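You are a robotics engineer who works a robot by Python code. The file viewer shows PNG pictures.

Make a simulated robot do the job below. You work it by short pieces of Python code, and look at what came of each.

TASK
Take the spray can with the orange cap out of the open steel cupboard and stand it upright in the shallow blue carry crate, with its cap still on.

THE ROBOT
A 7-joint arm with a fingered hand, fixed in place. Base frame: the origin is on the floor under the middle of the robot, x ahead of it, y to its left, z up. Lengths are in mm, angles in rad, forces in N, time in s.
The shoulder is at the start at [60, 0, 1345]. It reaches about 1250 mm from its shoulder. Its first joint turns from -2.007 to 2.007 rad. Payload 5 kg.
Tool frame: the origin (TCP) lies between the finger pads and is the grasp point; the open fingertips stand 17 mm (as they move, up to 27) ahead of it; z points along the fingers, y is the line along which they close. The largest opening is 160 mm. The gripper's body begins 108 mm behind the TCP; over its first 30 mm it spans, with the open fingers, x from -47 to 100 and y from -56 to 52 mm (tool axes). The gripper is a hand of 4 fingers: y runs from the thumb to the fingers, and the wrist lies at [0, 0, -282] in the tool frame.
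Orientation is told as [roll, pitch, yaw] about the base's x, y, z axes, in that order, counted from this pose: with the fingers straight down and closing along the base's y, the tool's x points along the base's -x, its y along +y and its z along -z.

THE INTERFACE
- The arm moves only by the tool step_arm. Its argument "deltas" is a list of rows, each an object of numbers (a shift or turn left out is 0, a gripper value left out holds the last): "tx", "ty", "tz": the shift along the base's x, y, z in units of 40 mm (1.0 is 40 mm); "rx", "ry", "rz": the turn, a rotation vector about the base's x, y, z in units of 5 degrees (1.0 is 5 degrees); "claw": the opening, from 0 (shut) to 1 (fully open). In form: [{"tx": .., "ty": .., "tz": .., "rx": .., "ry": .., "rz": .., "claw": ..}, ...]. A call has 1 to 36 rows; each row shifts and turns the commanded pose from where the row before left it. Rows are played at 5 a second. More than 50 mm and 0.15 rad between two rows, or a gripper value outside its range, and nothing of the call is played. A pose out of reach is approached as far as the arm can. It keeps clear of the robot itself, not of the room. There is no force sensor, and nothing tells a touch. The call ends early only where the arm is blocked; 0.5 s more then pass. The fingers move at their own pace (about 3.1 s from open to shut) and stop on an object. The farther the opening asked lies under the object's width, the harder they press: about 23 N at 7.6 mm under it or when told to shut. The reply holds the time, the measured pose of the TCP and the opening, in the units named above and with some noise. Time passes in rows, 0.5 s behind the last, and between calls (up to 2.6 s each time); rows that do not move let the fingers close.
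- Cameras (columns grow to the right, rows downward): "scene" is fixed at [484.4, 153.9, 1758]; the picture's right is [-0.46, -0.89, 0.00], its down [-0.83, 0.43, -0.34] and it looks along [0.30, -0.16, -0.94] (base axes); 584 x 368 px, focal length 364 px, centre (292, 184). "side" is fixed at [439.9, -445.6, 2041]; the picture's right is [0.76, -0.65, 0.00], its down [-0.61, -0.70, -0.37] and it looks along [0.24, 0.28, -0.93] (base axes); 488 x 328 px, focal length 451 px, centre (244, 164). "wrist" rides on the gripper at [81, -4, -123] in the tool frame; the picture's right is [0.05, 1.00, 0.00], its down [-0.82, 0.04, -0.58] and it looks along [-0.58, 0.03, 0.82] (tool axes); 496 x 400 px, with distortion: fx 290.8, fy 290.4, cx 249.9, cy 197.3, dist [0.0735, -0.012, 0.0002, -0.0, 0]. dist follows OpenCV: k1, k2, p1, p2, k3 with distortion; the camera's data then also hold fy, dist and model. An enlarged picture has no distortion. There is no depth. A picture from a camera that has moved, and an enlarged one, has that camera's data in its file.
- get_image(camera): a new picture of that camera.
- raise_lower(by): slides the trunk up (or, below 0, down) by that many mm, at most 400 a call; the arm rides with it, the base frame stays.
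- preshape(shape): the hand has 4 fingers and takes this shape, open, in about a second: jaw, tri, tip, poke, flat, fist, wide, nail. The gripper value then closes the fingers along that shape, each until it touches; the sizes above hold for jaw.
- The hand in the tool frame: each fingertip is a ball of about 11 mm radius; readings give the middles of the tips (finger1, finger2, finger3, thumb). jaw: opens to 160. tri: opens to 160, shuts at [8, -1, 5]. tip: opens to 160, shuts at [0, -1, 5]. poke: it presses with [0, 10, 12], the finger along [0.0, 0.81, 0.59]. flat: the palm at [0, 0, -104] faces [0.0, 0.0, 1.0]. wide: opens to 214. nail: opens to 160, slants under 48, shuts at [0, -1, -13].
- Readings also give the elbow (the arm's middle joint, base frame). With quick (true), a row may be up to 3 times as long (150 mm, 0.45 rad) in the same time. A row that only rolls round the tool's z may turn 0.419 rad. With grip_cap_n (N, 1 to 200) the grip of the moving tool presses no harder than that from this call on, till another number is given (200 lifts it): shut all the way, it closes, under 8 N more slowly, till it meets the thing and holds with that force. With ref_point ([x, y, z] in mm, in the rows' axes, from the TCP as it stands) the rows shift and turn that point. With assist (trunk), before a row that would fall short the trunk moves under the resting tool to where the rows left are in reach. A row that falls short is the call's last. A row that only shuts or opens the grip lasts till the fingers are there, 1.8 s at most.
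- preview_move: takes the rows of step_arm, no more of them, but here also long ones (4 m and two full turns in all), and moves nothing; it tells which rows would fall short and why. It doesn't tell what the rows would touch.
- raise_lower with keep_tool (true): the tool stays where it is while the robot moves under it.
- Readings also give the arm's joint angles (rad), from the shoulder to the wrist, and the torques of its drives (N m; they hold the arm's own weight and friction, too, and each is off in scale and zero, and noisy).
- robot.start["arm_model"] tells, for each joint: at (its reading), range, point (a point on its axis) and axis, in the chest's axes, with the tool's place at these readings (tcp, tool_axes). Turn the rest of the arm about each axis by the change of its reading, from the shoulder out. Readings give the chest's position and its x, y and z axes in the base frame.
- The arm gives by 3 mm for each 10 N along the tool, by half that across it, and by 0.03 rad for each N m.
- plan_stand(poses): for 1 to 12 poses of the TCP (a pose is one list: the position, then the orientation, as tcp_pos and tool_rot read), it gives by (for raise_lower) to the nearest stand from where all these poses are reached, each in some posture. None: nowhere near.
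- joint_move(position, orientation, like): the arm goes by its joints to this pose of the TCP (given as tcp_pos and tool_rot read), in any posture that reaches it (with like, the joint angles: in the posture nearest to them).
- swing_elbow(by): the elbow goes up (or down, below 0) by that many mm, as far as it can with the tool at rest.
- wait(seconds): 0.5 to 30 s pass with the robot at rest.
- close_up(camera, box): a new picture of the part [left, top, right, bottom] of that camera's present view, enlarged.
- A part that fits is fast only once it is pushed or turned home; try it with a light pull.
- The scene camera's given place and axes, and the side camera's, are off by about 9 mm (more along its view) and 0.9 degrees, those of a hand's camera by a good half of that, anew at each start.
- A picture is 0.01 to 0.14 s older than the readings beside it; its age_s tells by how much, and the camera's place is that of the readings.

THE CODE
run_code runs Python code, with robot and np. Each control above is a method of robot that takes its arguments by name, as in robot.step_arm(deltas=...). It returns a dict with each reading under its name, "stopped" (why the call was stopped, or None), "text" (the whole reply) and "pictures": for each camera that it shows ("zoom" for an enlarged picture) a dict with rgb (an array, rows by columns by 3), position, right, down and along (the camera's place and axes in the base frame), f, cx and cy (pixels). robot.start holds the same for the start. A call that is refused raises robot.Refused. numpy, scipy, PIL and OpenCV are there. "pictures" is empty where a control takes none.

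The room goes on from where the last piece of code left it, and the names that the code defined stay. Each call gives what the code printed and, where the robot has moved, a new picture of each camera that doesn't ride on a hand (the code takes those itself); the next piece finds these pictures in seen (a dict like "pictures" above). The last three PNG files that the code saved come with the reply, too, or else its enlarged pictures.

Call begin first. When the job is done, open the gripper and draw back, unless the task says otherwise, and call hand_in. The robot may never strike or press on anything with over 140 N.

Request:
begin()

```text
The code runs in /workdir/runs/start0.
time_s: 0.0
tcp_pos: [662.5, -100.4, 1193.2]
tool_rot: [-0.001, 0.0, 0.001]
gripper_width: 160.3
shape: jaw
fingertips: [[30.1, 89.5, 6.8], [-0.8, 90.7, 7.5], [-30.2, 89.7, 7.2], [1.3, -92.3, 3.8]]
joint angles: [0.513, 0.489, 0.433, 1.916, -0.279, 0.796, -1.497]
joint torques: [-0.94, -27.6, 7.19, -7.44, 0.15, 0.11, 0.05]
elbow: [302.7, -114.7, 1768.5]
trunk travel left (down, up): [-700.0, 290.0]
chest position: [0.4, 0.2, 1344.3]
chest axes: [[1.0, 0.0, -0.0001], [0.0, 1.0, 0.0], [0.0001, 0.0, 1.0]]
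at 0 s; pictures: scene, side
```

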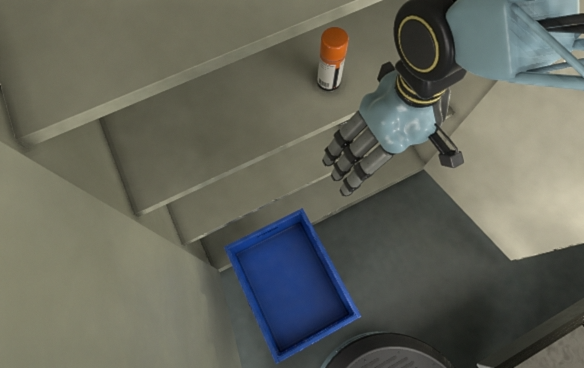

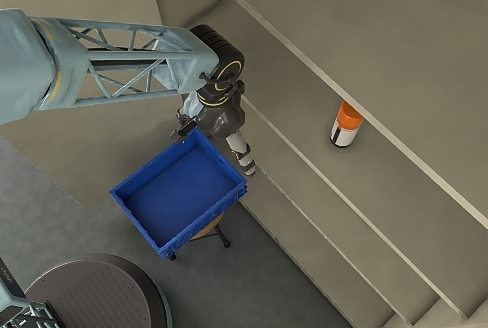

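```python
from PIL import Image
import cv2
print({k:v for k,v in robot.start.items() if k not in('pictures','text')})
for k,p in robot.start['pictures'].items():
    print(k,{a:b for a,b in p.items() if a!='rgb'})
def save(p,name,s=2):
    im=Image.fromarray(np.asarray(p['rgb']).astype(np.uint8))
    im.resize((im.width*s,im.height*s),Image.LANCZOS).save(name)
S0=robot.get_image(camera='scene')['pictures']['scene']
D0=robot.get_image(camera='side')['pictures']['side']
W0=robot.get_image(camera='wrist')['pictures']['wrist']
print({a:b for a,b in W0.items() if a!='rgb'})
save(S0,'s.png');save(D0,'d.png');save(W0,'w.png')
```

```text
{'stopped': None, 'time_s': 0.0, 'tcp_pos': [662.5, -100.4, 1193.2], 'tool_rot': [-0.001, 0.0, 0.001], 'gripper_width': 160.3, 'shape': 'jaw', 'fingertips': [[30.1, 89.5, 6.8], [-0.8, 90.7, 7.5], [-30.2, 89.7, 7.2], [1.3, -92.3, 3.8]], 'joint angles': [0.513, 0.489, 0.433, 1.916, -0.279, 0.796, -1.497], 'joint torques': [-0.94, -27.6, 7.19, -7.44, 0.15, 0.11, 0.05], 'elbow': [302.7, -114.7, 1768.5], 'trunk travel left (down, up)': [-700.0, 290.0], 'chest position': [0.4, 0.2, 1344.3], 'chest axes': [[1.0, 0.0, -0.0001], [0.0, 1.0, 0.0], [0.0001, 0.0, 1.0]], 'arm_model': {'at': [0.5126, 0.48782, 0.43354, 1.91707, -0.27943, 0.79552, -1.49714], 'range': [[-1.95477, 1.95477], [-0.31416, 2.70526], [-2.56563, 2.56563], [0.03491, 2.56563], [-2.86234, 2.86234], [-2.00713, 2.00713], [-3.00197, 3.00197]], 'point': [[59.9, 0.0, -99.9], [59.9, 0.0, 0.1], [121.1, -34.4, 132.4], [302.9, -115.9, 422.7], [437.8, -117.9, 349.1], [661.0, -101.4, 129.8], [661.0, -101.4, 59.8]], 'axis': [[0.0001, 0.0, -1.0], [0.4904, 0.8715, 0.0], [0.4084, -0.2299, 0.8834], [0.1217, 0.9728, 0.1969], [0.7123, 0.0526, -0.6999], [-0.0736, 0.9973, 0.0], [0.0001, 0.0, -1.0]], 'slides':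 [False, False, False, False, False, False, False], 'tcp': [661.0, -101.5, -151.9], 'tool_axes': [[-1.0, 0.0, -0.0001], [0.0, 1.0, 0.0], [0.0001, 0.0, -1.0]]}}
scene {'position': array([ 484.4,  153.9, 1758. ]), 'right': array([-0.4589, -0.8885,  0.    ]), 'down': array([-0.8345,  0.431 , -0.3433]), 'along': array([ 0.305 , -0.1575, -0.9392]), 'f': 363.7, 'cx': 292.0, 'cy': 184.0, 'age_s': 0.035}
wrist {'position': array([ 580.9, -107. , 1316.5]), 'right': array([-0.0502,  0.9988, -0.0021]), 'down': array([0.8152, 0.0422, 0.5776]), 'along': array([ 0.577 ,  0.0273, -0.8163]), 'f': 290.8, 'cx': 249.9, 'cy': 197.3, 'fy': 290.4, 'dist': array([ 0.0735, -0.012 ,  0.0002, -0.    ,  0.    ]), 'model': 'radial', 'age_s': 0.035}
side {'position': array([ 439.9, -445.6, 2041. ]), 'right': array([ 0.7568, -0.6536,  0.    ]), 'down': array([-0.6066, -0.7024, -0.3725]), 'along': array([ 0.2435,  0.2819, -0.928 ]), 'f': 450.6, 'cx': 244.0, 'cy': 164.0, 'age_s': 0.046}
{'position': array([ 580.9, -107. , 1316.5]), 'right': array([-0.0502,  0.9988, -0.0021]), 'down': array([0.8152, 0.0422, 0.5776]), 'along': array([ 0.577 ,  0.0273, -0.8163]), 'f': 290.8, 'cx': 249.9, 'cy': 197.3, 'fy': 290.4, 'dist': array([ 0.0735, -0.012 ,  0.0002, -0.    ,  0.    ]), 'model': 'radial', 'age_s': 0.035}
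at 0 s; pictures: s.png, d.png, w.png
```

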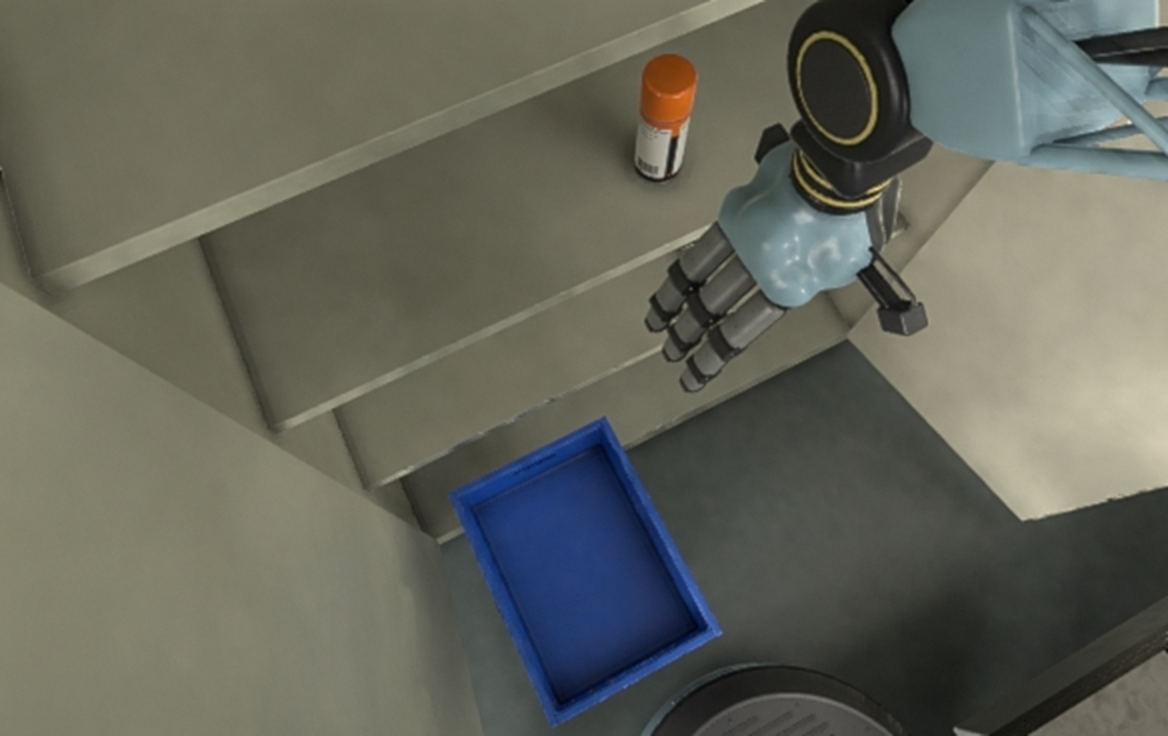

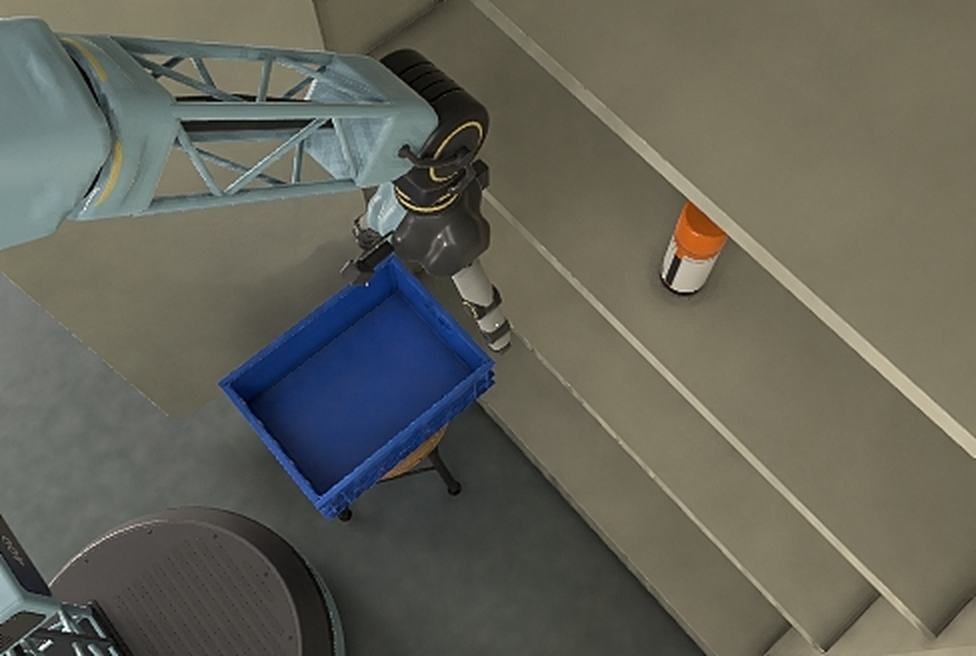

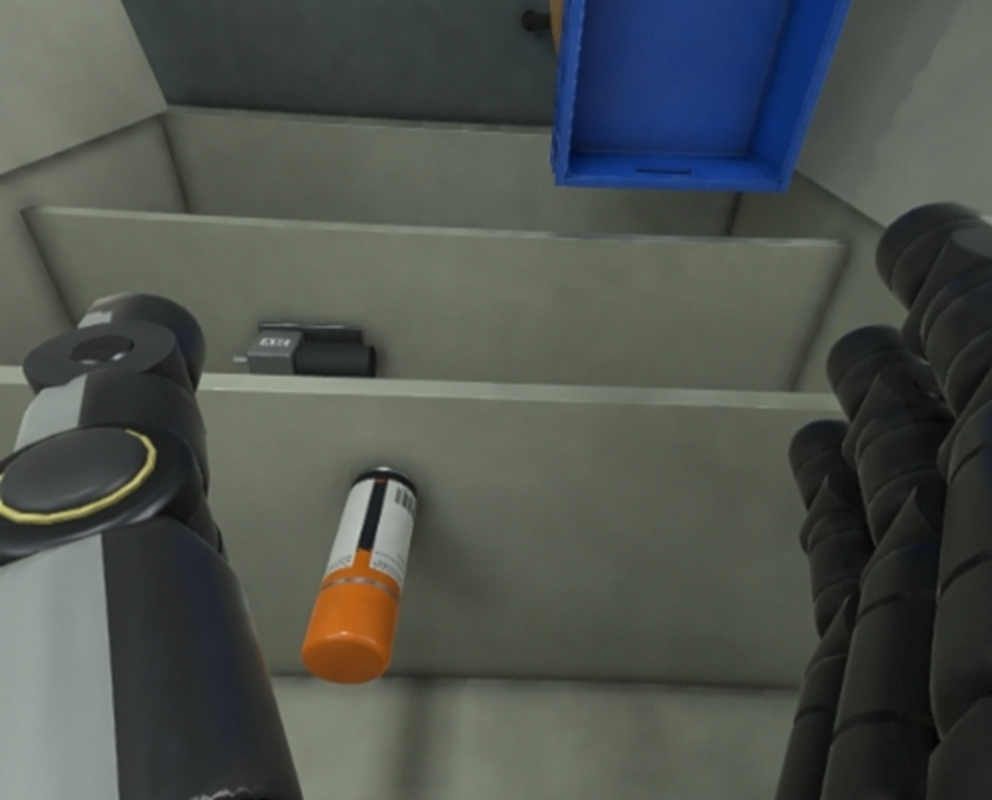

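```python
def ray(p,u,v):
    if 'dist' in p and p.get('dist') is not None:
        K=np.array([[p['f'],0,p['cx']],[0,p.get('fy',p['f']),p['cy']],[0,0,1.]])
        x,y=cv2.undistortPoints(np.array([[[u,v]]],float),K,np.array(p['dist'],float))[0,0]
    else:
        x=(u-p['cx'])/p['f'];y=(v-p['cy'])/p.get('fy',p['f'])
    d=np.array(p['along'])+x*np.array(p['right'])+y*np.array(p['down'])
    return np.array(p['position'],float),d/np.linalg.norm(d)
def tri(*obs):
    A=np.zeros((3,3));b=np.zeros(3);rs=[ray(*o) for o in obs]
    for o,d in rs:
        M=np.eye(3)-np.outer(d,d);A+=M;b+=M@o
    X=np.linalg.solve(A,b)
    return X.round(1),[round(float(np.linalg.norm(np.cross(X-o,d))),1) for o,d in rs]
def onpl(p,u,v,ax,val):
    o,d=ray(p,u,v);return (o+d*(val-o[ax])/d[ax]).round(1)
def proj(p,X):
    d=np.array(X,float)-p['position'];c=np.array([d@p['right'],d@p['down'],d@p['along']])
    x,y=c[0]/c[2],c[1]/c[2]
    if p.get('dist') is not None:
        k=p['dist'];r2=x*x+y*y;s=1+k[0]*r2+k[1]*r2*r2;x*=s;y*=s
    return np.array([p['cx']+p['f']*x,p['cy']+p.get('fy',p['f'])*y])
print('can top',tri((S0,335,36.5),(W0,173,330)))
print('can base',tri((S0,329,82),(D0,341.5,139),(W0,192.5,244)))
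print('crate far right',tri((S0,302.5,209),(D0,247.5,181),(W0,278,92)))
print('crate far left',tri((S0,225,247),(D0,196,127),(W0,394,96)))
print('crate near left',tri((S0,278,362.5),(D0,109.5,191.5)))
print('crate near right',tri((S0,360.5,316),(D0,160,253)))
a=robot.close_up(camera='scene',box=[290,10,380,100])['pictures']['zoom']
b=robot.close_up(camera='side',box=[300,80,390,170])['pictures']['zoom']
c=robot.close_up(camera='wrist',box=[120,220,250,350])['pictures']['zoom']
print(a['rgb'].shape,b['rgb'].shape,c['rgb'].shape)
```

```text
can top (array([ 967.8, -199.4, 1095.9]), [7.7, 7.7])
can base (array([ 991.5, -214. ,  899.7]), [9.5, 6.6, 13.8])
crate far right (array([793.4, -37.1, 532.6]), [11.4, 12.0, 12.5])
crate far left (array([787.2, 250.7, 551.1]), [6.7, 17.0, 15.1])
crate near left (array([398.1, 250.7, 520.6]), [10.9, 10.9])
crate near right (array([400.2, -42.8, 526.9]), [13.5, 13.5])
(368, 584, 3) (328, 488, 3) (394, 496, 3)
at 0 s; pictures: 005_zoom.png, 006_zoom.png, 007_zoom.png
```

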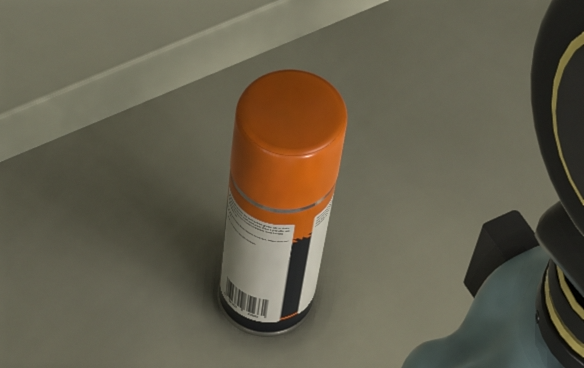

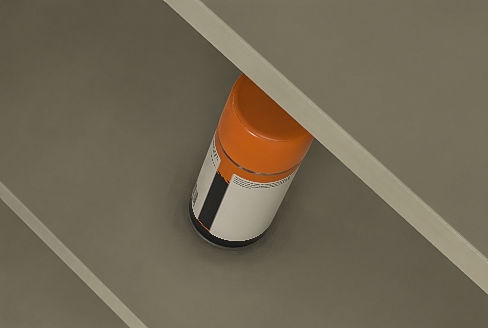

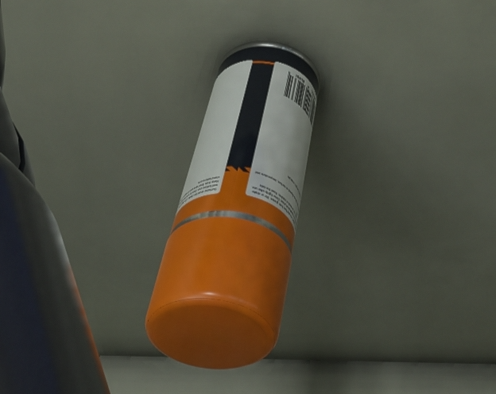

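```python
def plane(p,a,b):
    o,d1=ray(p,*a);_,d2=ray(p,*b);n=np.cross(d1,d2);n/=np.linalg.norm(n);return n,n@o
def line(pl,ys=(-400,0,400)):
    out=[]
    for y in ys:
        A=np.array([[n[0],n[2]] for n,c in pl]);b=np.array([c-n[1]*y for n,c in pl])
        s=np.linalg.lstsq(A,b,rcond=None)[0];out.append((round(s[0]),y,round(s[1])))
    return out
print('upper top',line([plane(S0,(22,136),(358,0)),plane(D0,(245,0),(488,218))]))
print('upper bot',line([plane(S0,(25,146),(383,0)),plane(D0,(236,0),(488,229))]))
print('can shelf top',line([plane(S0,(136,212),(352,113)),plane(W0,(105,194),(410,205))]))
print('can shelf top',line([plane(D0,(247,96),(467,315)),plane(W0,(105,194),(410,205))]))
print('can shelf right corner',onpl(D0,467,316,2,900),'left',onpl(S0,136,213,2,900))
print('back',onpl(W0,250,340,2,900))
print('door right', onpl(S0,424,170,2,0),onpl(S0,512,260,2,0),onpl(W0,83,53,2,0))
print('door left', onpl(S0,219,272,2,0),onpl(S0,240,368,2,0),onpl(D0,86,208,2,0))
```

```text
upper top [(908, -400, 1253), (890, 0, 1276), (872, 400, 1299)]
upper bot [(905, -400, 1231), (887, 0, 1256), (870, 400, 1280)]
can shelf top [(849, -400, 946), (859, 0, 928), (869, 400, 909)]
can shelf top [(895, -400, 882), (893, 0, 880), (892, 400, 877)]
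can shelf right corner [ 887.6 -747.2  900. ] left [870.8 382.9 900. ]
back [1333.7  -69.8  900. ]
door right [ 808.2 -788.8    0. ] [ 228.8 -898.     0. ] [ 838.4 -765.5    0. ]
door left [820.1 369.1   0. ] [402.9 450.2   0. ] [268.3 490.9   0. ]
at 0 s; pictures: none, as the robot has not moved
```

```python
from scipy.spatial.transform import Rotation as Rot
R0=np.diag([-1.,1,-1])
def Rof(rpy): return Rot.from_euler('xyz',rpy).as_matrix()@R0
last=dict(robot.start)
def show(r):
    for k in ('time_s','stopped','tcp_pos','tool_rot','gripper_width','joint angles','joint torques','elbow','chest position'):
        print(k,r.get(k),end='; ')
    print()
def rows_between(p0,Ra,p1,Rb,step=25,dang=4,claw=None):
    dp=np.array(p1,float)-np.array(p0,float);rv=Rot.from_matrix(Rb@Ra.T).as_rotvec()
    n=int(max(1,np.ceil(np.linalg.norm(dp)/step),np.ceil(np.degrees(np.linalg.norm(rv))/dang)))
    d=dp/n/40;w=np.degrees(rv)/n/5
    row=dict(tx=d[0],ty=d[1],tz=d[2],rx=w[0],ry=w[1],rz=w[2]);row={k:float(v) for k,v in row.items()}
    if claw is not None: row['claw']=claw
    return [dict(row) for _ in range(n)]
def play(rows,**kw):
    global last
    for i in range(0,len(rows),36):
        last=robot.step_arm(deltas=rows[i:i+36],**kw)
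        if last['stopped']: print('STOPPED',last['text']);break
    show(last);return last
cmdp=np.array(last['tcp_pos']);cmdR=Rof(last['tool_rot'])
def go(p,rpy=None,step=25,dang=4,claw=None,**kw):
    global cmdp,cmdR
    Rb=cmdR if rpy is None else Rof(rpy)
    rows=rows_between(cmdp,cmdR,p,Rb,step,dang,claw)
    r=play(rows,**kw)
    cmdp=np.array(p,float);cmdR=Rb
    if r['stopped']: cmdp=np.array(r['tcp_pos']);cmdR=Rof(r['tool_rot'])
    return r
def wr(name='w.png'):
    p=robot.get_image(camera='wrist')['pictures']['wrist'];save(p,name);return p
G=[0,np.radians(60),np.pi]
rows=[dict(tx=-60/40,rz=-18),dict(rz=-18)]+rows_between([602,-100,1193],Rof([0,0,np.pi]),[760,-205,1080],Rof(G),1000,100)+[dict(tx=220/40,tz=-90/40),dict(tz=1),dict(tx=-8),dict(ty=310/40),dict(tz=-13)]
print(robot.preview_move(deltas=rows)['text'])
print(robot.plan_stand(poses=[[760,-205,1080]+G,[980,-205,990]+G,[640,105,515]+G,[640,105,800]+G])['text'])
```

```text
would fall short: row 8 (row 8: the arm would meet the robot's body; short by 36.0 mm and 0.0 rad; the last pose is in reach with the trunk moved by -50.0 mm; with assist the robot looks for a place from which the rows are in reach)
fingertips at the last pose, as now bent (base frame): [[680.0, 14.0, 532.0], [665.0, 14.0, 506.0], [650.0, 14.0, 480.0], [663.0, 196.0, 508.0]]
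by: -100.0
at 0 s; pictures: scene, side
```

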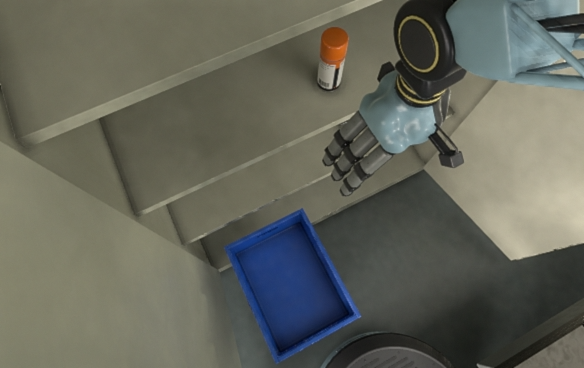

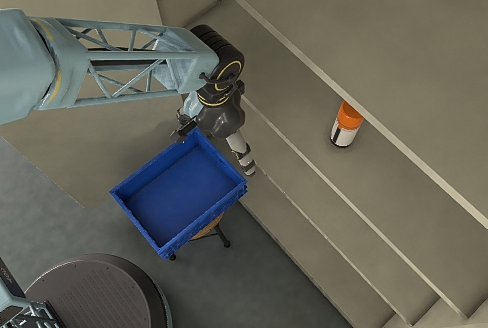

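```python
go([630,-120,1190],[0,0,-np.pi/2],dang=7)
go([630,-150,1180],[0,0,-np.pi+1e-4],dang=7)
go([740,-205,1100],G,dang=5)
W1=wr()
print({a:b for a,b in W1.items() if a!='rgb'})
```

```text
time_s 3.1; stopped None; tcp_pos [627.1, -121.1, 1190.5]; tool_rot [-0.001, 0.0, -1.575]; gripper_width 160.3; joint angles [0.262, 0.414, 0.061, 1.993, -0.033, 0.737, -0.178]; joint torques [-1.76, -27.26, 3.96, -7.46, 0.05, 0.01, -0.03]; elbow [291.5, -59.3, 1787.7]; chest position [0.1, 0.0, 1344.3]; 
time_s 6.2; stopped None; tcp_pos [628.8, -151.9, 1179.0]; tool_rot [-0.004, 0.001, 3.141]; gripper_width 160.3; joint angles [0.007, 0.456, -0.312, 1.981, 0.208, 0.735, 1.126]; joint torques [-0.95, -26.99, -0.41, -7.44, -0.15, -0.09, 0.02]; elbow [313.9, -15.5, 1774.7]; chest position [0.4, 0.1, 1344.3]; 
time_s 9.8; stopped None; tcp_pos [739.0, -205.1, 1099.0]; tool_rot [-0.006, 1.046, 3.134]; gripper_width 160.3; joint angles [1.241, 1.066, 0.937, 2.25, -0.04, -0.682, 0.628]; joint torques [-0.1, -28.27, 20.72, -1.45, -1.31, -0.99, -0.02]; elbow [238.8, -414.2, 1562.8]; chest position [0.5, 0.1, 1344.4]; 
{'position': array([ 675.8, -202.9, 1233.2]), 'right': array([ 0.0251, -0.9988,  0.0431]), 'down': array([-0.9082, -0.0408, -0.4166]), 'along': array([ 0.4179, -0.0287, -0.908 ]), 'f': 290.8, 'cx': 249.9, 'cy': 197.3, 'fy': 290.4, 'dist': array([ 0.0735, -0.012 ,  0.0002, -0.    ,  0.    ]), 'model': 'radial', 'age_s': 0.053}
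at 10 s; pictures: scene, side, w.png
```

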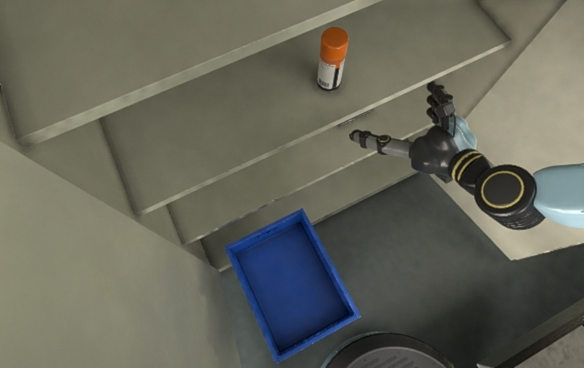

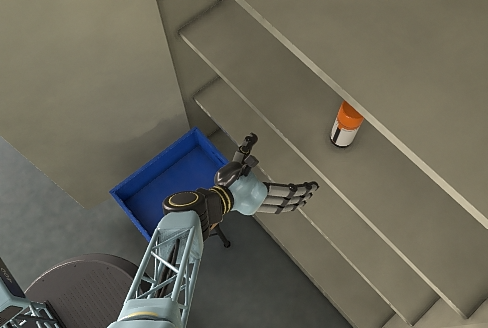

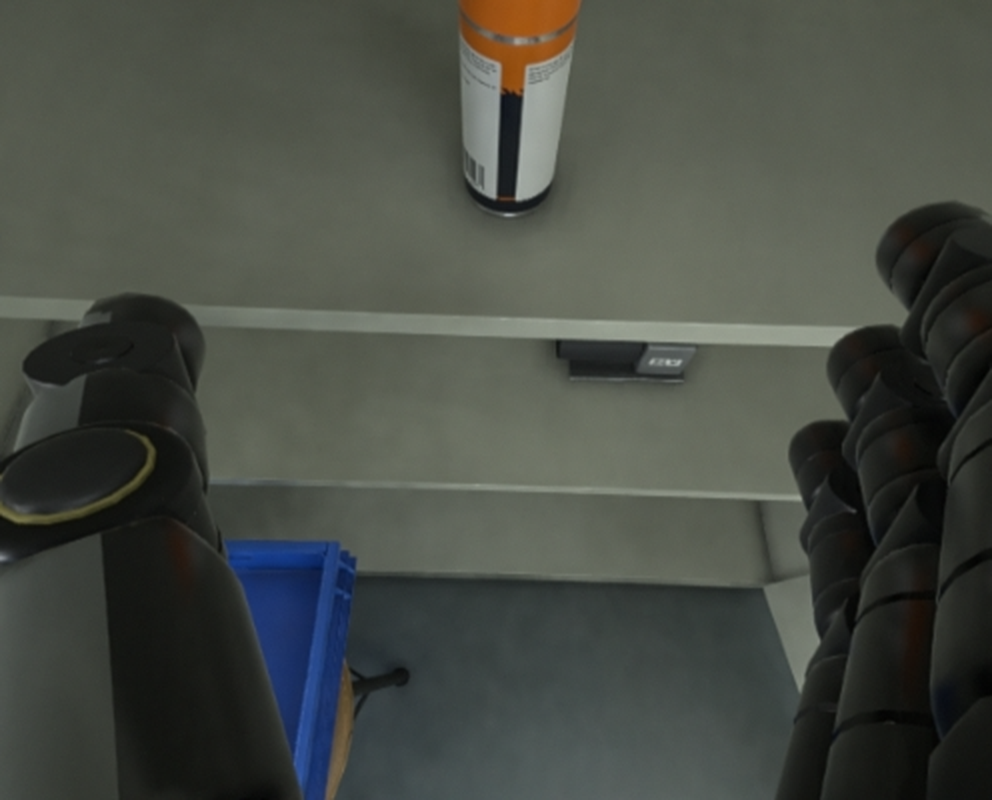

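```python
r=robot.raise_lower(by=-150,keep_tool=True);show(r)
go([640,-100,950])
go([600,20,860])
W2=wr('w2.png')
go([600,170,760])
W3=wr('w3.png')
```

```text
time_s 12.6; stopped None; tcp_pos [738.9, -206.5, 1099.9]; tool_rot [-0.006, 1.046, 3.134]; gripper_width 160.3; joint angles [1.353, 0.752, 1.115, 2.272, 0.129, -0.466, 0.716]; joint torques [-2.06, -23.41, 18.92, -4.45, -0.95, -1.12, -0.08]; elbow [176.6, -337.8, 1546.1]; chest position [-0.1, -0.2, 1196.4]; 
time_s 14.8; stopped None; tcp_pos [638.7, -100.4, 949.5]; tool_rot [-0.004, 1.05, 3.137]; gripper_width 160.3; joint angles [1.166, 1.049, 0.916, 2.548, -0.009, -1.025, 0.654]; joint torques [-1.61, -26.16, 18.48, 0.6, -1.56, -0.97, 0.02]; elbow [269.1, -398.1, 1423.7]; chest position [0.0, -0.2, 1196.4]; 
time_s 15.7; stopped None; tcp_pos [632.8, -77.7, 928.4]; tool_rot [-0.005, 1.048, 3.137]; gripper_width 160.3; joint angles [1.103, 1.114, 0.894, 2.56, -0.003, -1.119, 0.634]; joint torques [-0.5, -25.66, 17.89, 1.07, -1.79, -0.82, -0.01]; elbow [296.4, -395.7, 1392.0]; chest position [-0.4, -0.1, 1196.2]; 
time_s 17.9; stopped None; tcp_pos [632.2, 74.2, 828.2]; tool_rot [-0.006, 1.047, 3.135]; gripper_width 160.3; joint angles [0.719, 1.445, 0.829, 2.459, 0.04, -1.511, 0.606]; joint torques [-1.36, -27.74, 19.92, 4.45, -1.94, -0.84, -0.14]; elbow [456.8, -306.8, 1226.1]; chest position [0.6, 0.5, 1193.3];
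at 18 s; pictures: scene, side, w2.png, w3.png
```

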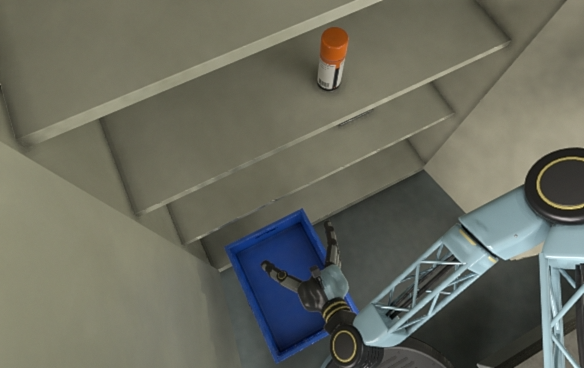

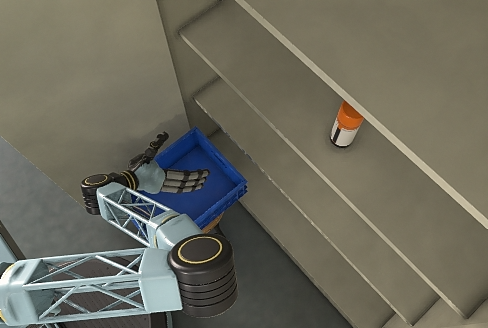

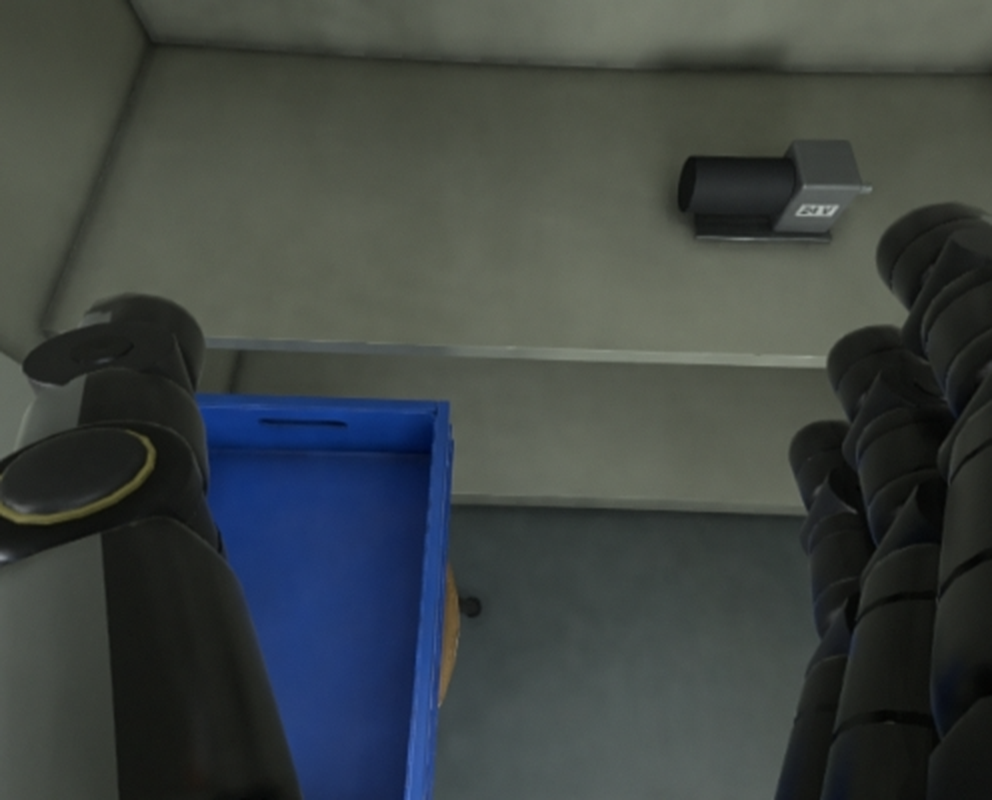

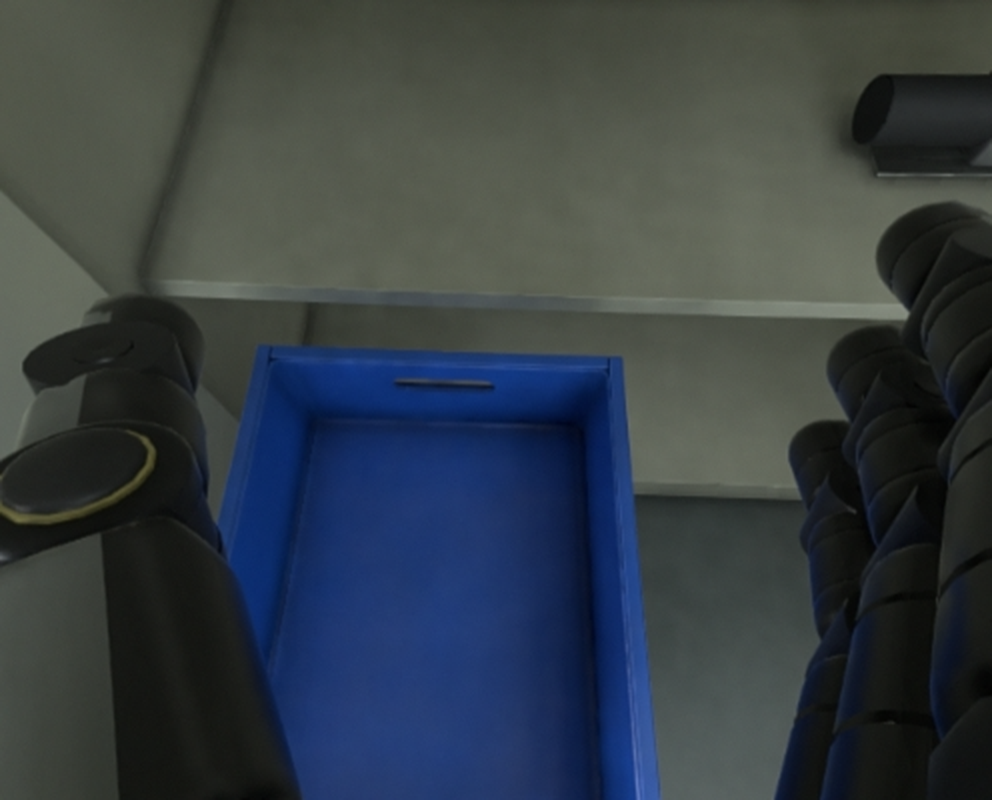

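```python
print(last['text'])
def go(p,rpy=None,step=25,dang=4,claw=None,**kw):
    p0=np.array(last['tcp_pos']);Ra=Rof(last['tool_rot'])
    Rb=Rof(G if rpy is None else rpy)
    r=play(rows_between(p0,Ra,p,Rb,step,dang,claw),**kw)
    e=np.linalg.norm(np.array(r['tcp_pos'])-p)
    if e>6: print('OFF',e,r['text']); raise RuntimeError('off')
    return r
h=lambda p,u,v:(p,u/2,v/2)
print('rim far right',tri(h(W1,339,542),h(W2,449,402),h(W3,622,357)),tri(h(W0,556,184),h(W1,339,542),h(W2,449,402),h(W3,622,357)))
print('rim far left',tri(h(W0,787,192),h(W3,258,346)))
print('floor far right',tri(h(W2,431,454),h(W3,583,425)))
print('floor far left',tri(h(W0,748,156),h(W3,313,419)))
print('slot r',tri(h(W2,347,424),h(W3,494,386)),tri(h(W0,636,170),h(W2,347,424),h(W3,494,386)))
print('slot l',tri(h(W2,260,421),h(W3,395,382)),tri(h(W0,692,172),h(W2,260,421),h(W3,395,382)))
print('can mark low',tri(h(W0,381,480),h(W1,506,199),(a,290,318),(b,204,225)),tri(h(W0,381,480),h(W1,506,199)))
print('can mark hi',tri(h(W0,365,550),h(W1,512,93),(a,301,240),(b,221,175)),tri(h(W0,365,550),h(W1,512,93)))
print('shelf',line([plane(W0,(105,194),(410,205)),plane(W1,(105,153),(410,163))]))
```

```text
time_s: 17.9
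tcp_pos: [632.2, 74.2, 828.2]
tool_rot: [-0.006, 1.047, 3.135]
gripper_width: 160.3
shape: jaw
fingertips: [[30.6, 89.5, 5.5], [-0.2, 90.3, 5.9], [-30.8, 90.0, 6.1], [1.3, -92.3, 3.8]]
joint angles: [0.719, 1.445, 0.829, 2.459, 0.04, -1.511, 0.606]
joint torques: [-1.36, -27.74, 19.92, 4.45, -1.94, -0.84, -0.14]
elbow: [456.8, -306.8, 1226.1]
joints allow a turn about the tool's z of: [1.047, -6.109]
trunk travel left (down, up): [-550.0, 440.0]
chest position: [0.6, 0.5, 1193.3]
chest axes: [[1.0, -0.0001, -0.0002], [0.0001, 1.0, 0.0], [0.0002, 0.0, 1.0]]
rim far right (array([802. , -40. , 531.7]), [2.4, 2.2, 1.6]) (array([797.5, -36.3, 539.3]), [12.0, 8.0, 2.2, 2.5])
rim far left (array([782.2, 251.8, 567.6]), [5.9, 5.9])
floor far right (array([769.6, -18.1, 461.8]), [0.6, 0.6])
floor far left (array([760.2, 227.9, 480.7]), [5.4, 5.4])
slot r (array([786.7,  66.2, 499.9]), [0.3, 0.3]) (array([774. ,  67.4, 529.5]), [8.9, 8.5, 1.2])
slot l (array([786.8, 152.7, 499.4]), [0.2, 0.2]) (array([778.9, 149.7, 515.7]), [3.6, 3.8, 0.5])
can mark low (array([ 958.3, -211.1,  924.7]), [13.2, 5.6, 10.3, 6.8]) (array([1036.2, -215.9,  847.4]), [1.5, 1.5])
can mark hi (array([ 956.9, -209.2, 1006.4]), [12.7, 5.1, 8.6, 5.9]) (array([1032.2, -214.1,  948.7]), [3.0, 3.0])
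shelf [(945, -400, 811), (922, 0, 840), (898, 400, 869)]
at 18 s; pictures: none, as the robot has not moved
```

```python
z3=robot.close_up(camera='wrist',box=[110,150,330,260])['pictures']['zoom']
save(z3,'z3.png')
def crop(p,box,name,s=6):
    im=Image.fromarray(np.asarray(p['rgb']).astype(np.uint8)).crop(box)
    im.resize((im.width*s,im.height*s),Image.BICUBIC).save(name)
crop(S0,(215,200,375,368),'cs.png');crop(D0,(100,120,260,270),'cd.png')
```

```text
at 18 s; pictures: z3.png, cs.png, cd.png
```

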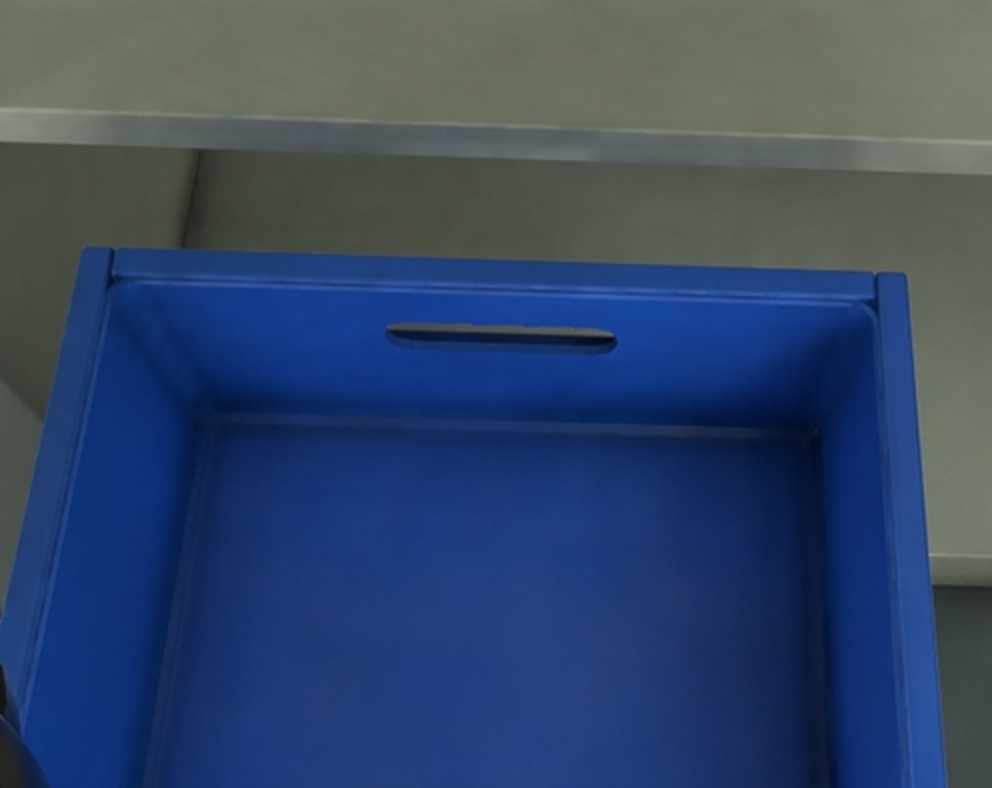

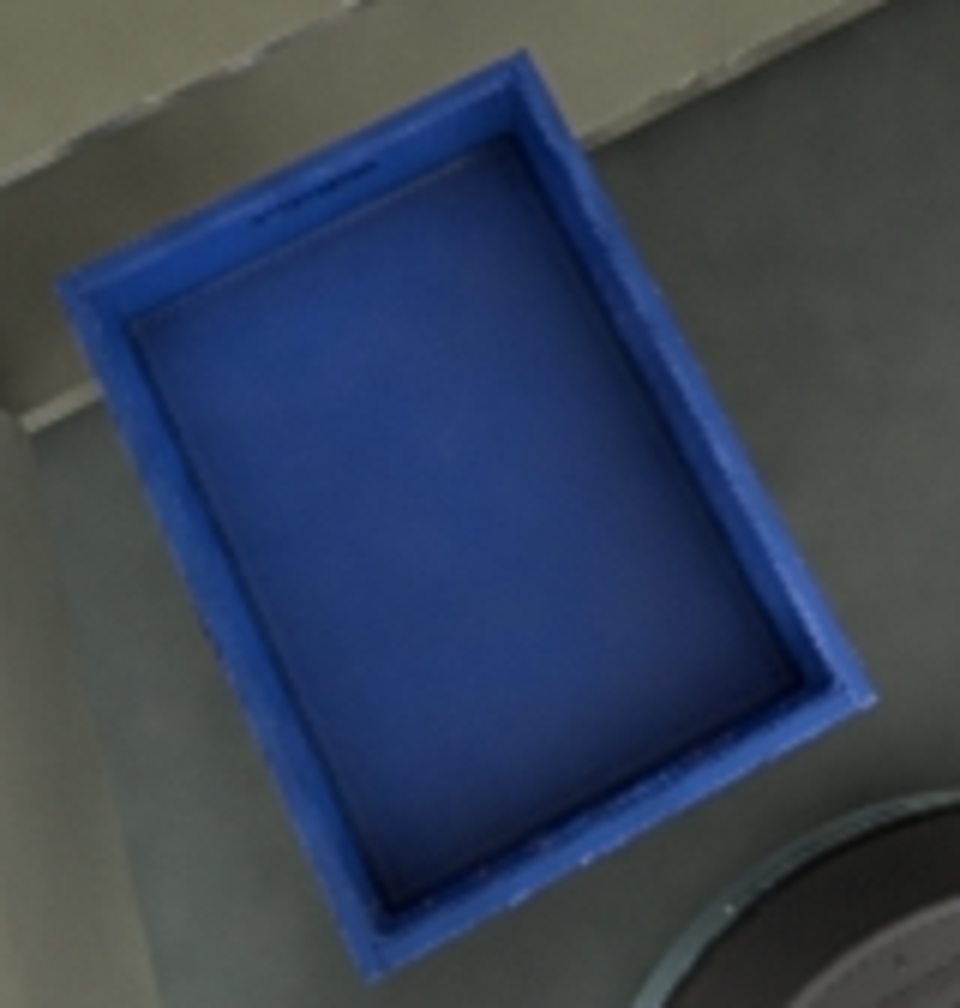

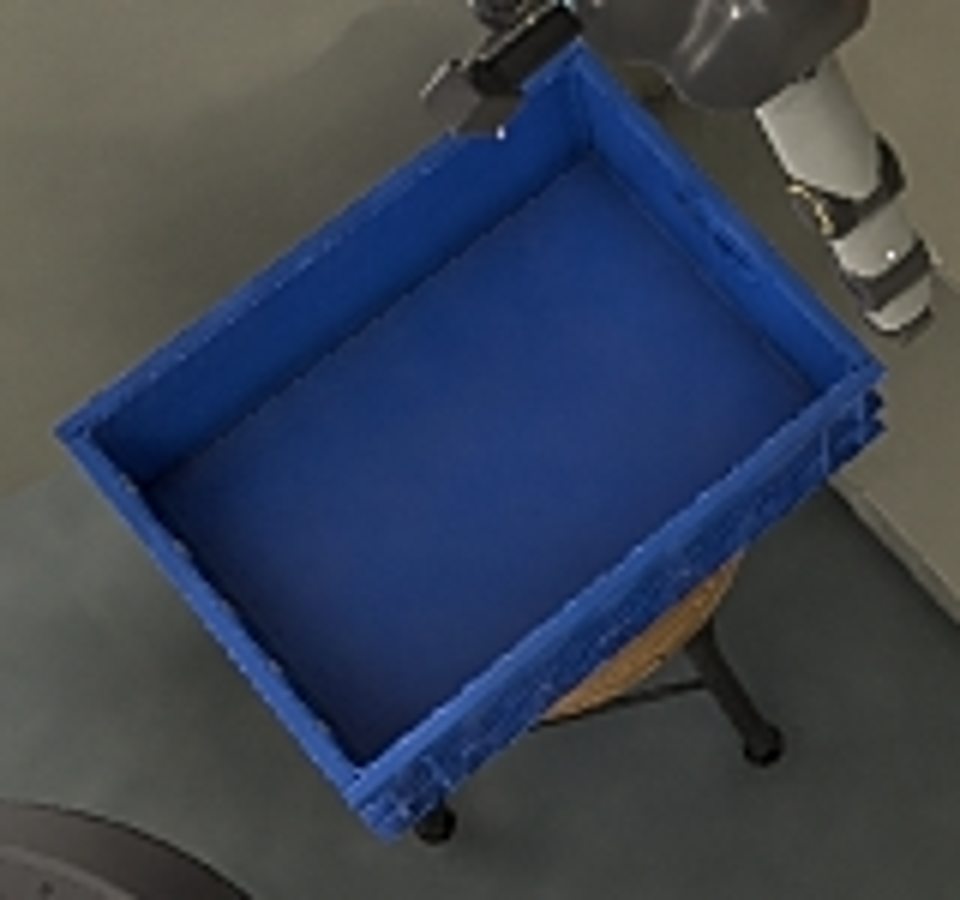

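```python
from scipy.optimize import least_squares
def corr(p,kind,x):
    i={'s':0,'d':6,'w':12}[kind];e=x[i:i+6]
    base={'s':S0,'d':D0}.get(kind,p.get('base',p))
    B=np.array([base['right'],base['down'],base['along']]).T
    Q=Rot.from_rotvec(B@np.radians(e[3:])).as_matrix()
    q=dict(p);q['position']=np.array(p['position'])+B@e[:3]
    for k in('right','down','along'):q[k]=Q@np.array(p[k])
    return q
cs=lambda u,v:('s',S0,215+u/6,200+v/6)
cd=lambda u,v:('d',D0,100+u/6,120+v/6)
w=lambda p,u,v:('w',p,u/2,v/2)
z3['base']=W3
obs={
'rFR':[cs(524,46),cd(887,368),w(W0,556,185),w(W1,339,542),w(W2,449,402),w(W3,622,357),w(z3,906,273)],
'rFL':[cs(55,283),cd(578,38),w(W0,787,192),w(W3,258,346),w(z3,83,247)],
'rNL':[cs(368,982),cd(53,432)],
'rNR':[cs(879,700),cd(350,805)],
'fFR':[cs(512,135),w(W2,431,454),w(W3,583,425),w(z3,820,428)],
'fFL':[cs(127,325),cd(590,155),w(W0,748,156),w(W3,313,419),w(z3,203,410)],
'fNL':[cs(388,912),cd(143,488)],
'fNR':[cs(803,688)],
'sr':[cs(378,166),w(W0,636,170),w(W2,347,424),w(W3,494,386)],
'sl':[cs(250,220),w(W0,692,172),w(W2,260,421),w(W3,395,382)],
'foot':[cd(763,745),w(W0,532,20),w(W1,400,677),w(W2,471,606)],
'm1':[w(W0,381,480),w(W1,506,199),('s',a,290,318),('d',b,204,225)],
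'm2':[w(W0,365,550),w(W1,512,93),('s',a,301,240),('d',b,221,175)],
'mot':[w(W0,275,342),w(W1,666,362),w(W2,817,210)],
'mot2':[w(W0,361,329),w(W1,570,378),w(W2,696,238),w(W3,877,175)],
'top':[('s',a,291,112),w(W0,346,659)],
}
names=list(obs);free=[n for n in names if n[0] not in 'rf' or n=='foot']
def pts(x):
    cx,cy,th,L,Wd,zr,l,wd,zf=x[18:27];P={}
    c,s=np.cos(th),np.sin(th)
    for t,(A,Bq,z) in {'r':(L,Wd,zr),'f':(l,wd,zf)}.items():
        for n,(i,j) in {'FR':(1,-1),'FL':(1,1),'NL':(-1,1),'NR':(-1,-1)}.items():
            P[t+n]=np.array([cx+c*i*A/2-s*j*Bq/2,cy+s*i*A/2+c*j*Bq/2,z])
    for k,n in enumerate(free):P[n]=x[27+3*k:30+3*k]
    return P
sig=np.array([6,6,9,.6,.6,.6]*2+[3.5,3.5,5,.4,.4,.4])
def res(x):
    P=pts(x);r=list(x[:18]/sig)
    for n in names:
        for kind,p,u,v in obs[n]:
            q=corr(p,kind,x);r+=list((proj(q,P[n])-[u,v])/p['f']/0.003)
    r.append((P['foot'][2]-15)/10)
    return np.array(r)
x0=np.concatenate([np.zeros(18),[595,105,0,400,300,540,360,260,440]]+[tri(*[o[1:] for o in obs[n]])[0] for n in free])
sol=least_squares(res,x0,loss='soft_l1');X=sol.x
sd=np.sqrt(np.diag(np.linalg.inv(sol.jac.T@sol.jac)))
np.set_printoptions(suppress=True,precision=2,linewidth=150)
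print(X[:18].reshape(3,6));print(X[18:27],sd[18:27]);print({n:pts(X)[n].round(1) for n in free});print(sd[27:].reshape(-1,3));print(np.sqrt(np.mean(sol.fun**2)))
```

```text
[[ -0.94  -1.44  -0.21   0.25  -0.74  -0.36]
 [  1.29   1.01 -14.95   0.42  -0.49   0.17]
 [ -5.29   1.57   1.41  -0.01  -0.29   0.4 ]]
[598.77 116.82   0.   399.86 298.39 533.97 363.91 263.58 424.49] [2.68 1.61 0.   3.19 2.01 5.19 4.14 3.65 7.61]
{'sr': array([784.2,  74.2, 502.1]), 'sl': array([785.5, 159.1, 500.8]), 'foot': array([653.9, -53.6,  13.3]), 'm1': array([ 963.6, -206.8,  922.7]), 'm2': array([ 963.8, -206.1, 1002.8]), 'mot': array([1049.8, -437.7,  540. ]), 'mot2': array([1038.9, -313.8,  503.2]), 'top': array([ 999.6, -209.1, 1072.7])}
[[3.62 1.45 7.87]
 [4.11 2.61 9.16]
 [2.81 2.87 9.67]
 [6.38 1.31 7.48]
 [6.52 1.29 6.31]
 [5.86 4.11 8.36]
 [3.98 2.23 5.54]
 [8.46 2.56 6.58]]
0.6989349936981956
at 18 s; pictures: none, as the robot has not moved
```

```python
go([740,-100,960])
go([810,-208,1010])
W4=wr('w4.png')
go([895,-208,1010],step=15)
W5=wr('w5.png')
```

```text
time_s 20.4; stopped None; tcp_pos [742.2, -99.8, 959.6]; tool_rot [-0.006, 1.048, 3.136]; gripper_width 160.3; joint angles [1.077, 1.058, 0.981, 2.334, 0.136, -0.88, 0.592]; joint torques [-0.98, -27.88, 20.04, -0.81, -1.6, -0.94, 0.04]; elbow [306.5, -374.0, 1420.9]; chest position [0.5, 0.4, 1193.0]; 
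time_s 22.1; stopped None; tcp_pos [808.3, -206.7, 1010.0]; tool_rot [0.009, 1.043, -3.133]; gripper_width 160.3; joint angles [1.171, 0.979, 0.995, 2.114, 0.145, -0.548, 0.572]; joint torques [-0.6, -28.22, 22.29, -3.55, -1.25, -0.91, -0.02]; elbow [258.2, -379.8, 1454.5]; chest position [-1.0, 0.6, 1196.4]; 
time_s 23.7; stopped None; tcp_pos [895.0, -210.0, 1009.8]; tool_rot [-0.001, 1.052, -3.14]; gripper_width 160.3; joint angles [1.028, 1.023, 0.939, 1.904, 0.199, -0.468, 0.552]; joint torques [-1.21, -32.83, 23.74, -4.36, -1.15, -0.92, 0.13]; elbow [318.0, -358.8, 1435.9]; chest position [-1.0, 0.3, 1196.5];
at 24 s; pictures: scene, side, w4.png, w5.png
```

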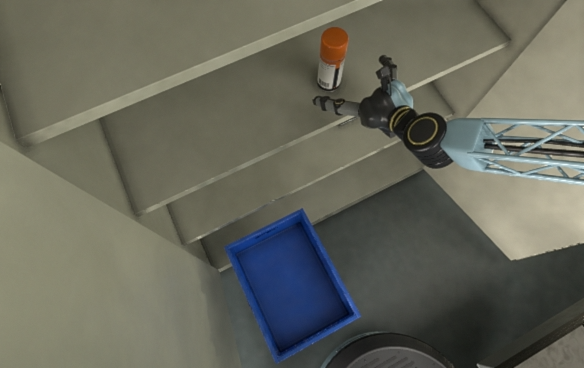

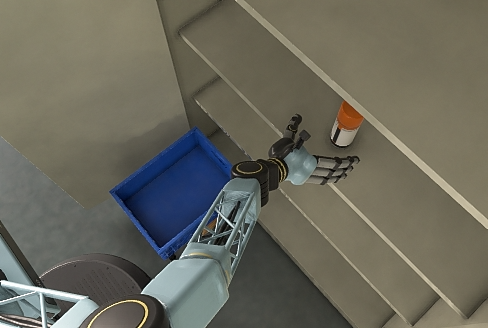

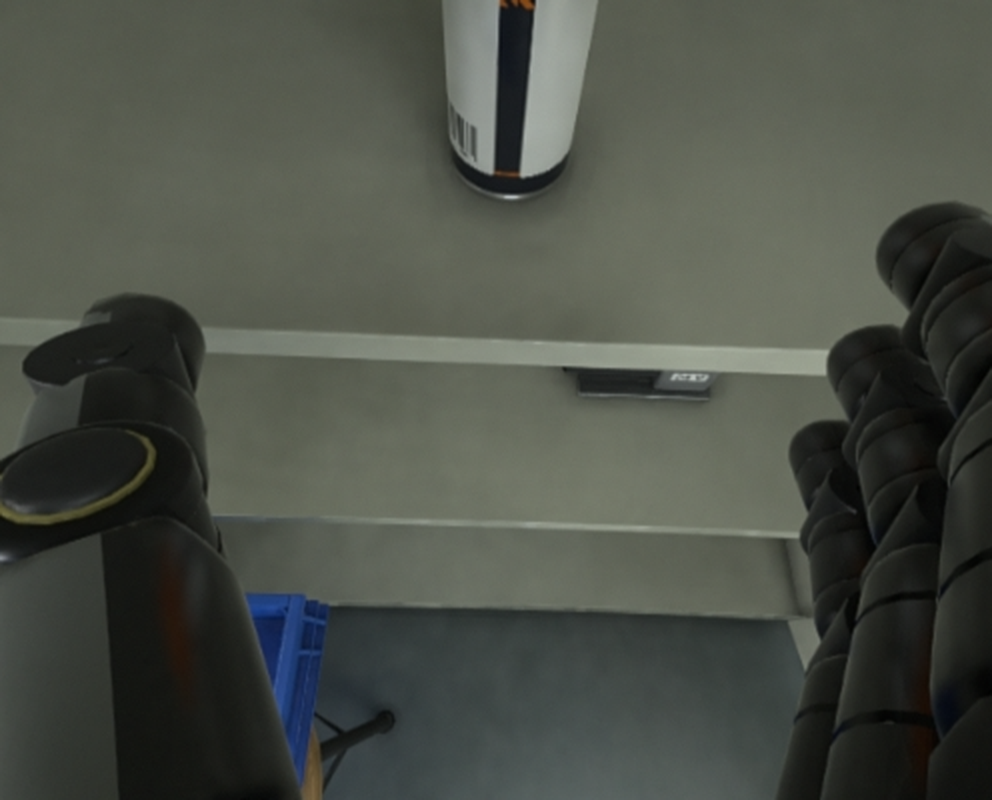

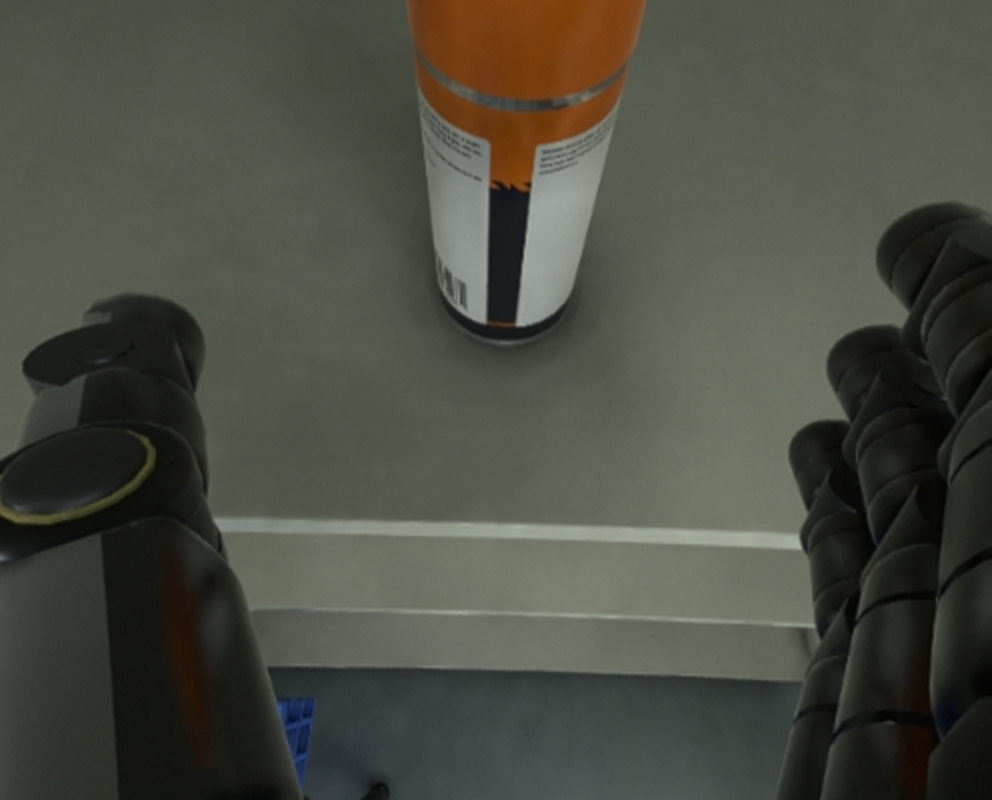

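```python
obs['m1']+= [w(W4,507,175),w(W5,501,324)]
obs['m2']+= [w(W4,516,7),w(W5,510,188)]
obs['rFR']+=[w(W4,304,595)]
obs['foot']+=[w(W4,385,720)]
obs['mot']+=[w(W4,689,378)]
obs['base']=[w(W1,508,217),w(W4,509,200),w(W5,502,346),w(W0,383,467)]
obs['ring']=[w(W1,516,42),w(W5,516,105),w(W0,356,580)]
names=list(obs);free=[n for n in names if n[0] not in 'rf' or n in('foot','ring')]
x0=np.concatenate([X[:27]]+[tri(*[o[1:] for o in obs[n]])[0] for n in free])
sol=least_squares(res,x0,loss='soft_l1');X=sol.x
sd=np.sqrt(np.diag(np.linalg.inv(sol.jac.T@sol.jac)))
print(X[:18].reshape(3,6));print(X[18:27],sd[18:27]);print({n:pts(X)[n].round(1) for n in free});print(sd[27:].reshape(-1,3));print(np.sqrt(np.mean(sol.fun**2)))
# cylinder from silhouette rays
sil=[(W5,415,70),(W5,438,280),(W5,630,65),(W5,577,280),(W4,443,10),(W4,450,140),(W4,597,10),(W4,573,140)]
def rs(c):
    o=[]
    for p,u,v in sil:
        O,d=ray(corr(p,'w',X),u/2,v/2);d2=d[:2]/np.linalg.norm(d[:2]);e=c[:2]-O[:2]
        o.append(abs(e[0]*d2[1]-e[1]*d2[0])-c[2])
    m=pts(X)['m2'];o.append(np.linalg.norm(m[:2]-c[:2])-c[2])
    return o
s=least_squares(rs,[996,-208,33]);print(s.x,s.fun)
print('shelf',line([plane(corr(p,'w',X),A,B) for p,A,B in[(W1,(105,153),(410,163)),(W4,(105,164),(410,175)),(W5,(110,259),(400,267))]],ys=(-300,-200,-100)))
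```

```text
[[ -1.22  -1.26   0.42   0.25  -0.71  -0.39]
 [  1.1    0.78 -14.9    0.4   -0.48   0.16]
 [ -3.99   0.75   0.69  -0.07  -0.39   0.34]]
[598.56 116.29   0.   399.45 298.37 534.97 363.51 263.33 425.86] [2.54 1.35 0.   3.   1.63 4.62 4.12 3.55 7.36]
{'sr': array([783.8,  73.8, 503.5]), 'sl': array([784.7, 158.6, 502.8]), 'foot': array([653.4, -54.9,  13.3]), 'm1': array([ 963.6, -206.6,  922.6]), 'm2': array([ 963.8, -205.9, 1002.1]), 'mot': array([1047.3, -436. ,  543. ]), 'mot2': array([1039.3, -313.9,  503.3]), 'top': array([ 999. , -208.5, 1073.3]), 'base': array([ 961.1, -208.1,  908. ]), 'ring': array([ 957.7, -205.5, 1036.1])}
[[3.49 1.33 7.62]
 [3.98 2.53 8.93]
 [2.62 2.65 9.05]
 [3.52 0.9  5.05]
 [3.42 0.87 4.39]
 [5.33 3.57 8.07]
 [3.92 2.27 5.4 ]
 [7.63 2.39 6.16]
 [3.81 1.13 5.5 ]
 [7.23 1.06 6.49]]
0.7471172246034724
[ 996.   -208.24   32.29] [ 0.97  0.71 -1.04 -0.03 -0.74 -0.91  0.31  0.76 -0.03]
shelf [(880, -300, 907), (879, -200, 908), (878, -100, 908)]
at 24 s; pictures: none, as the robot has not moved
```

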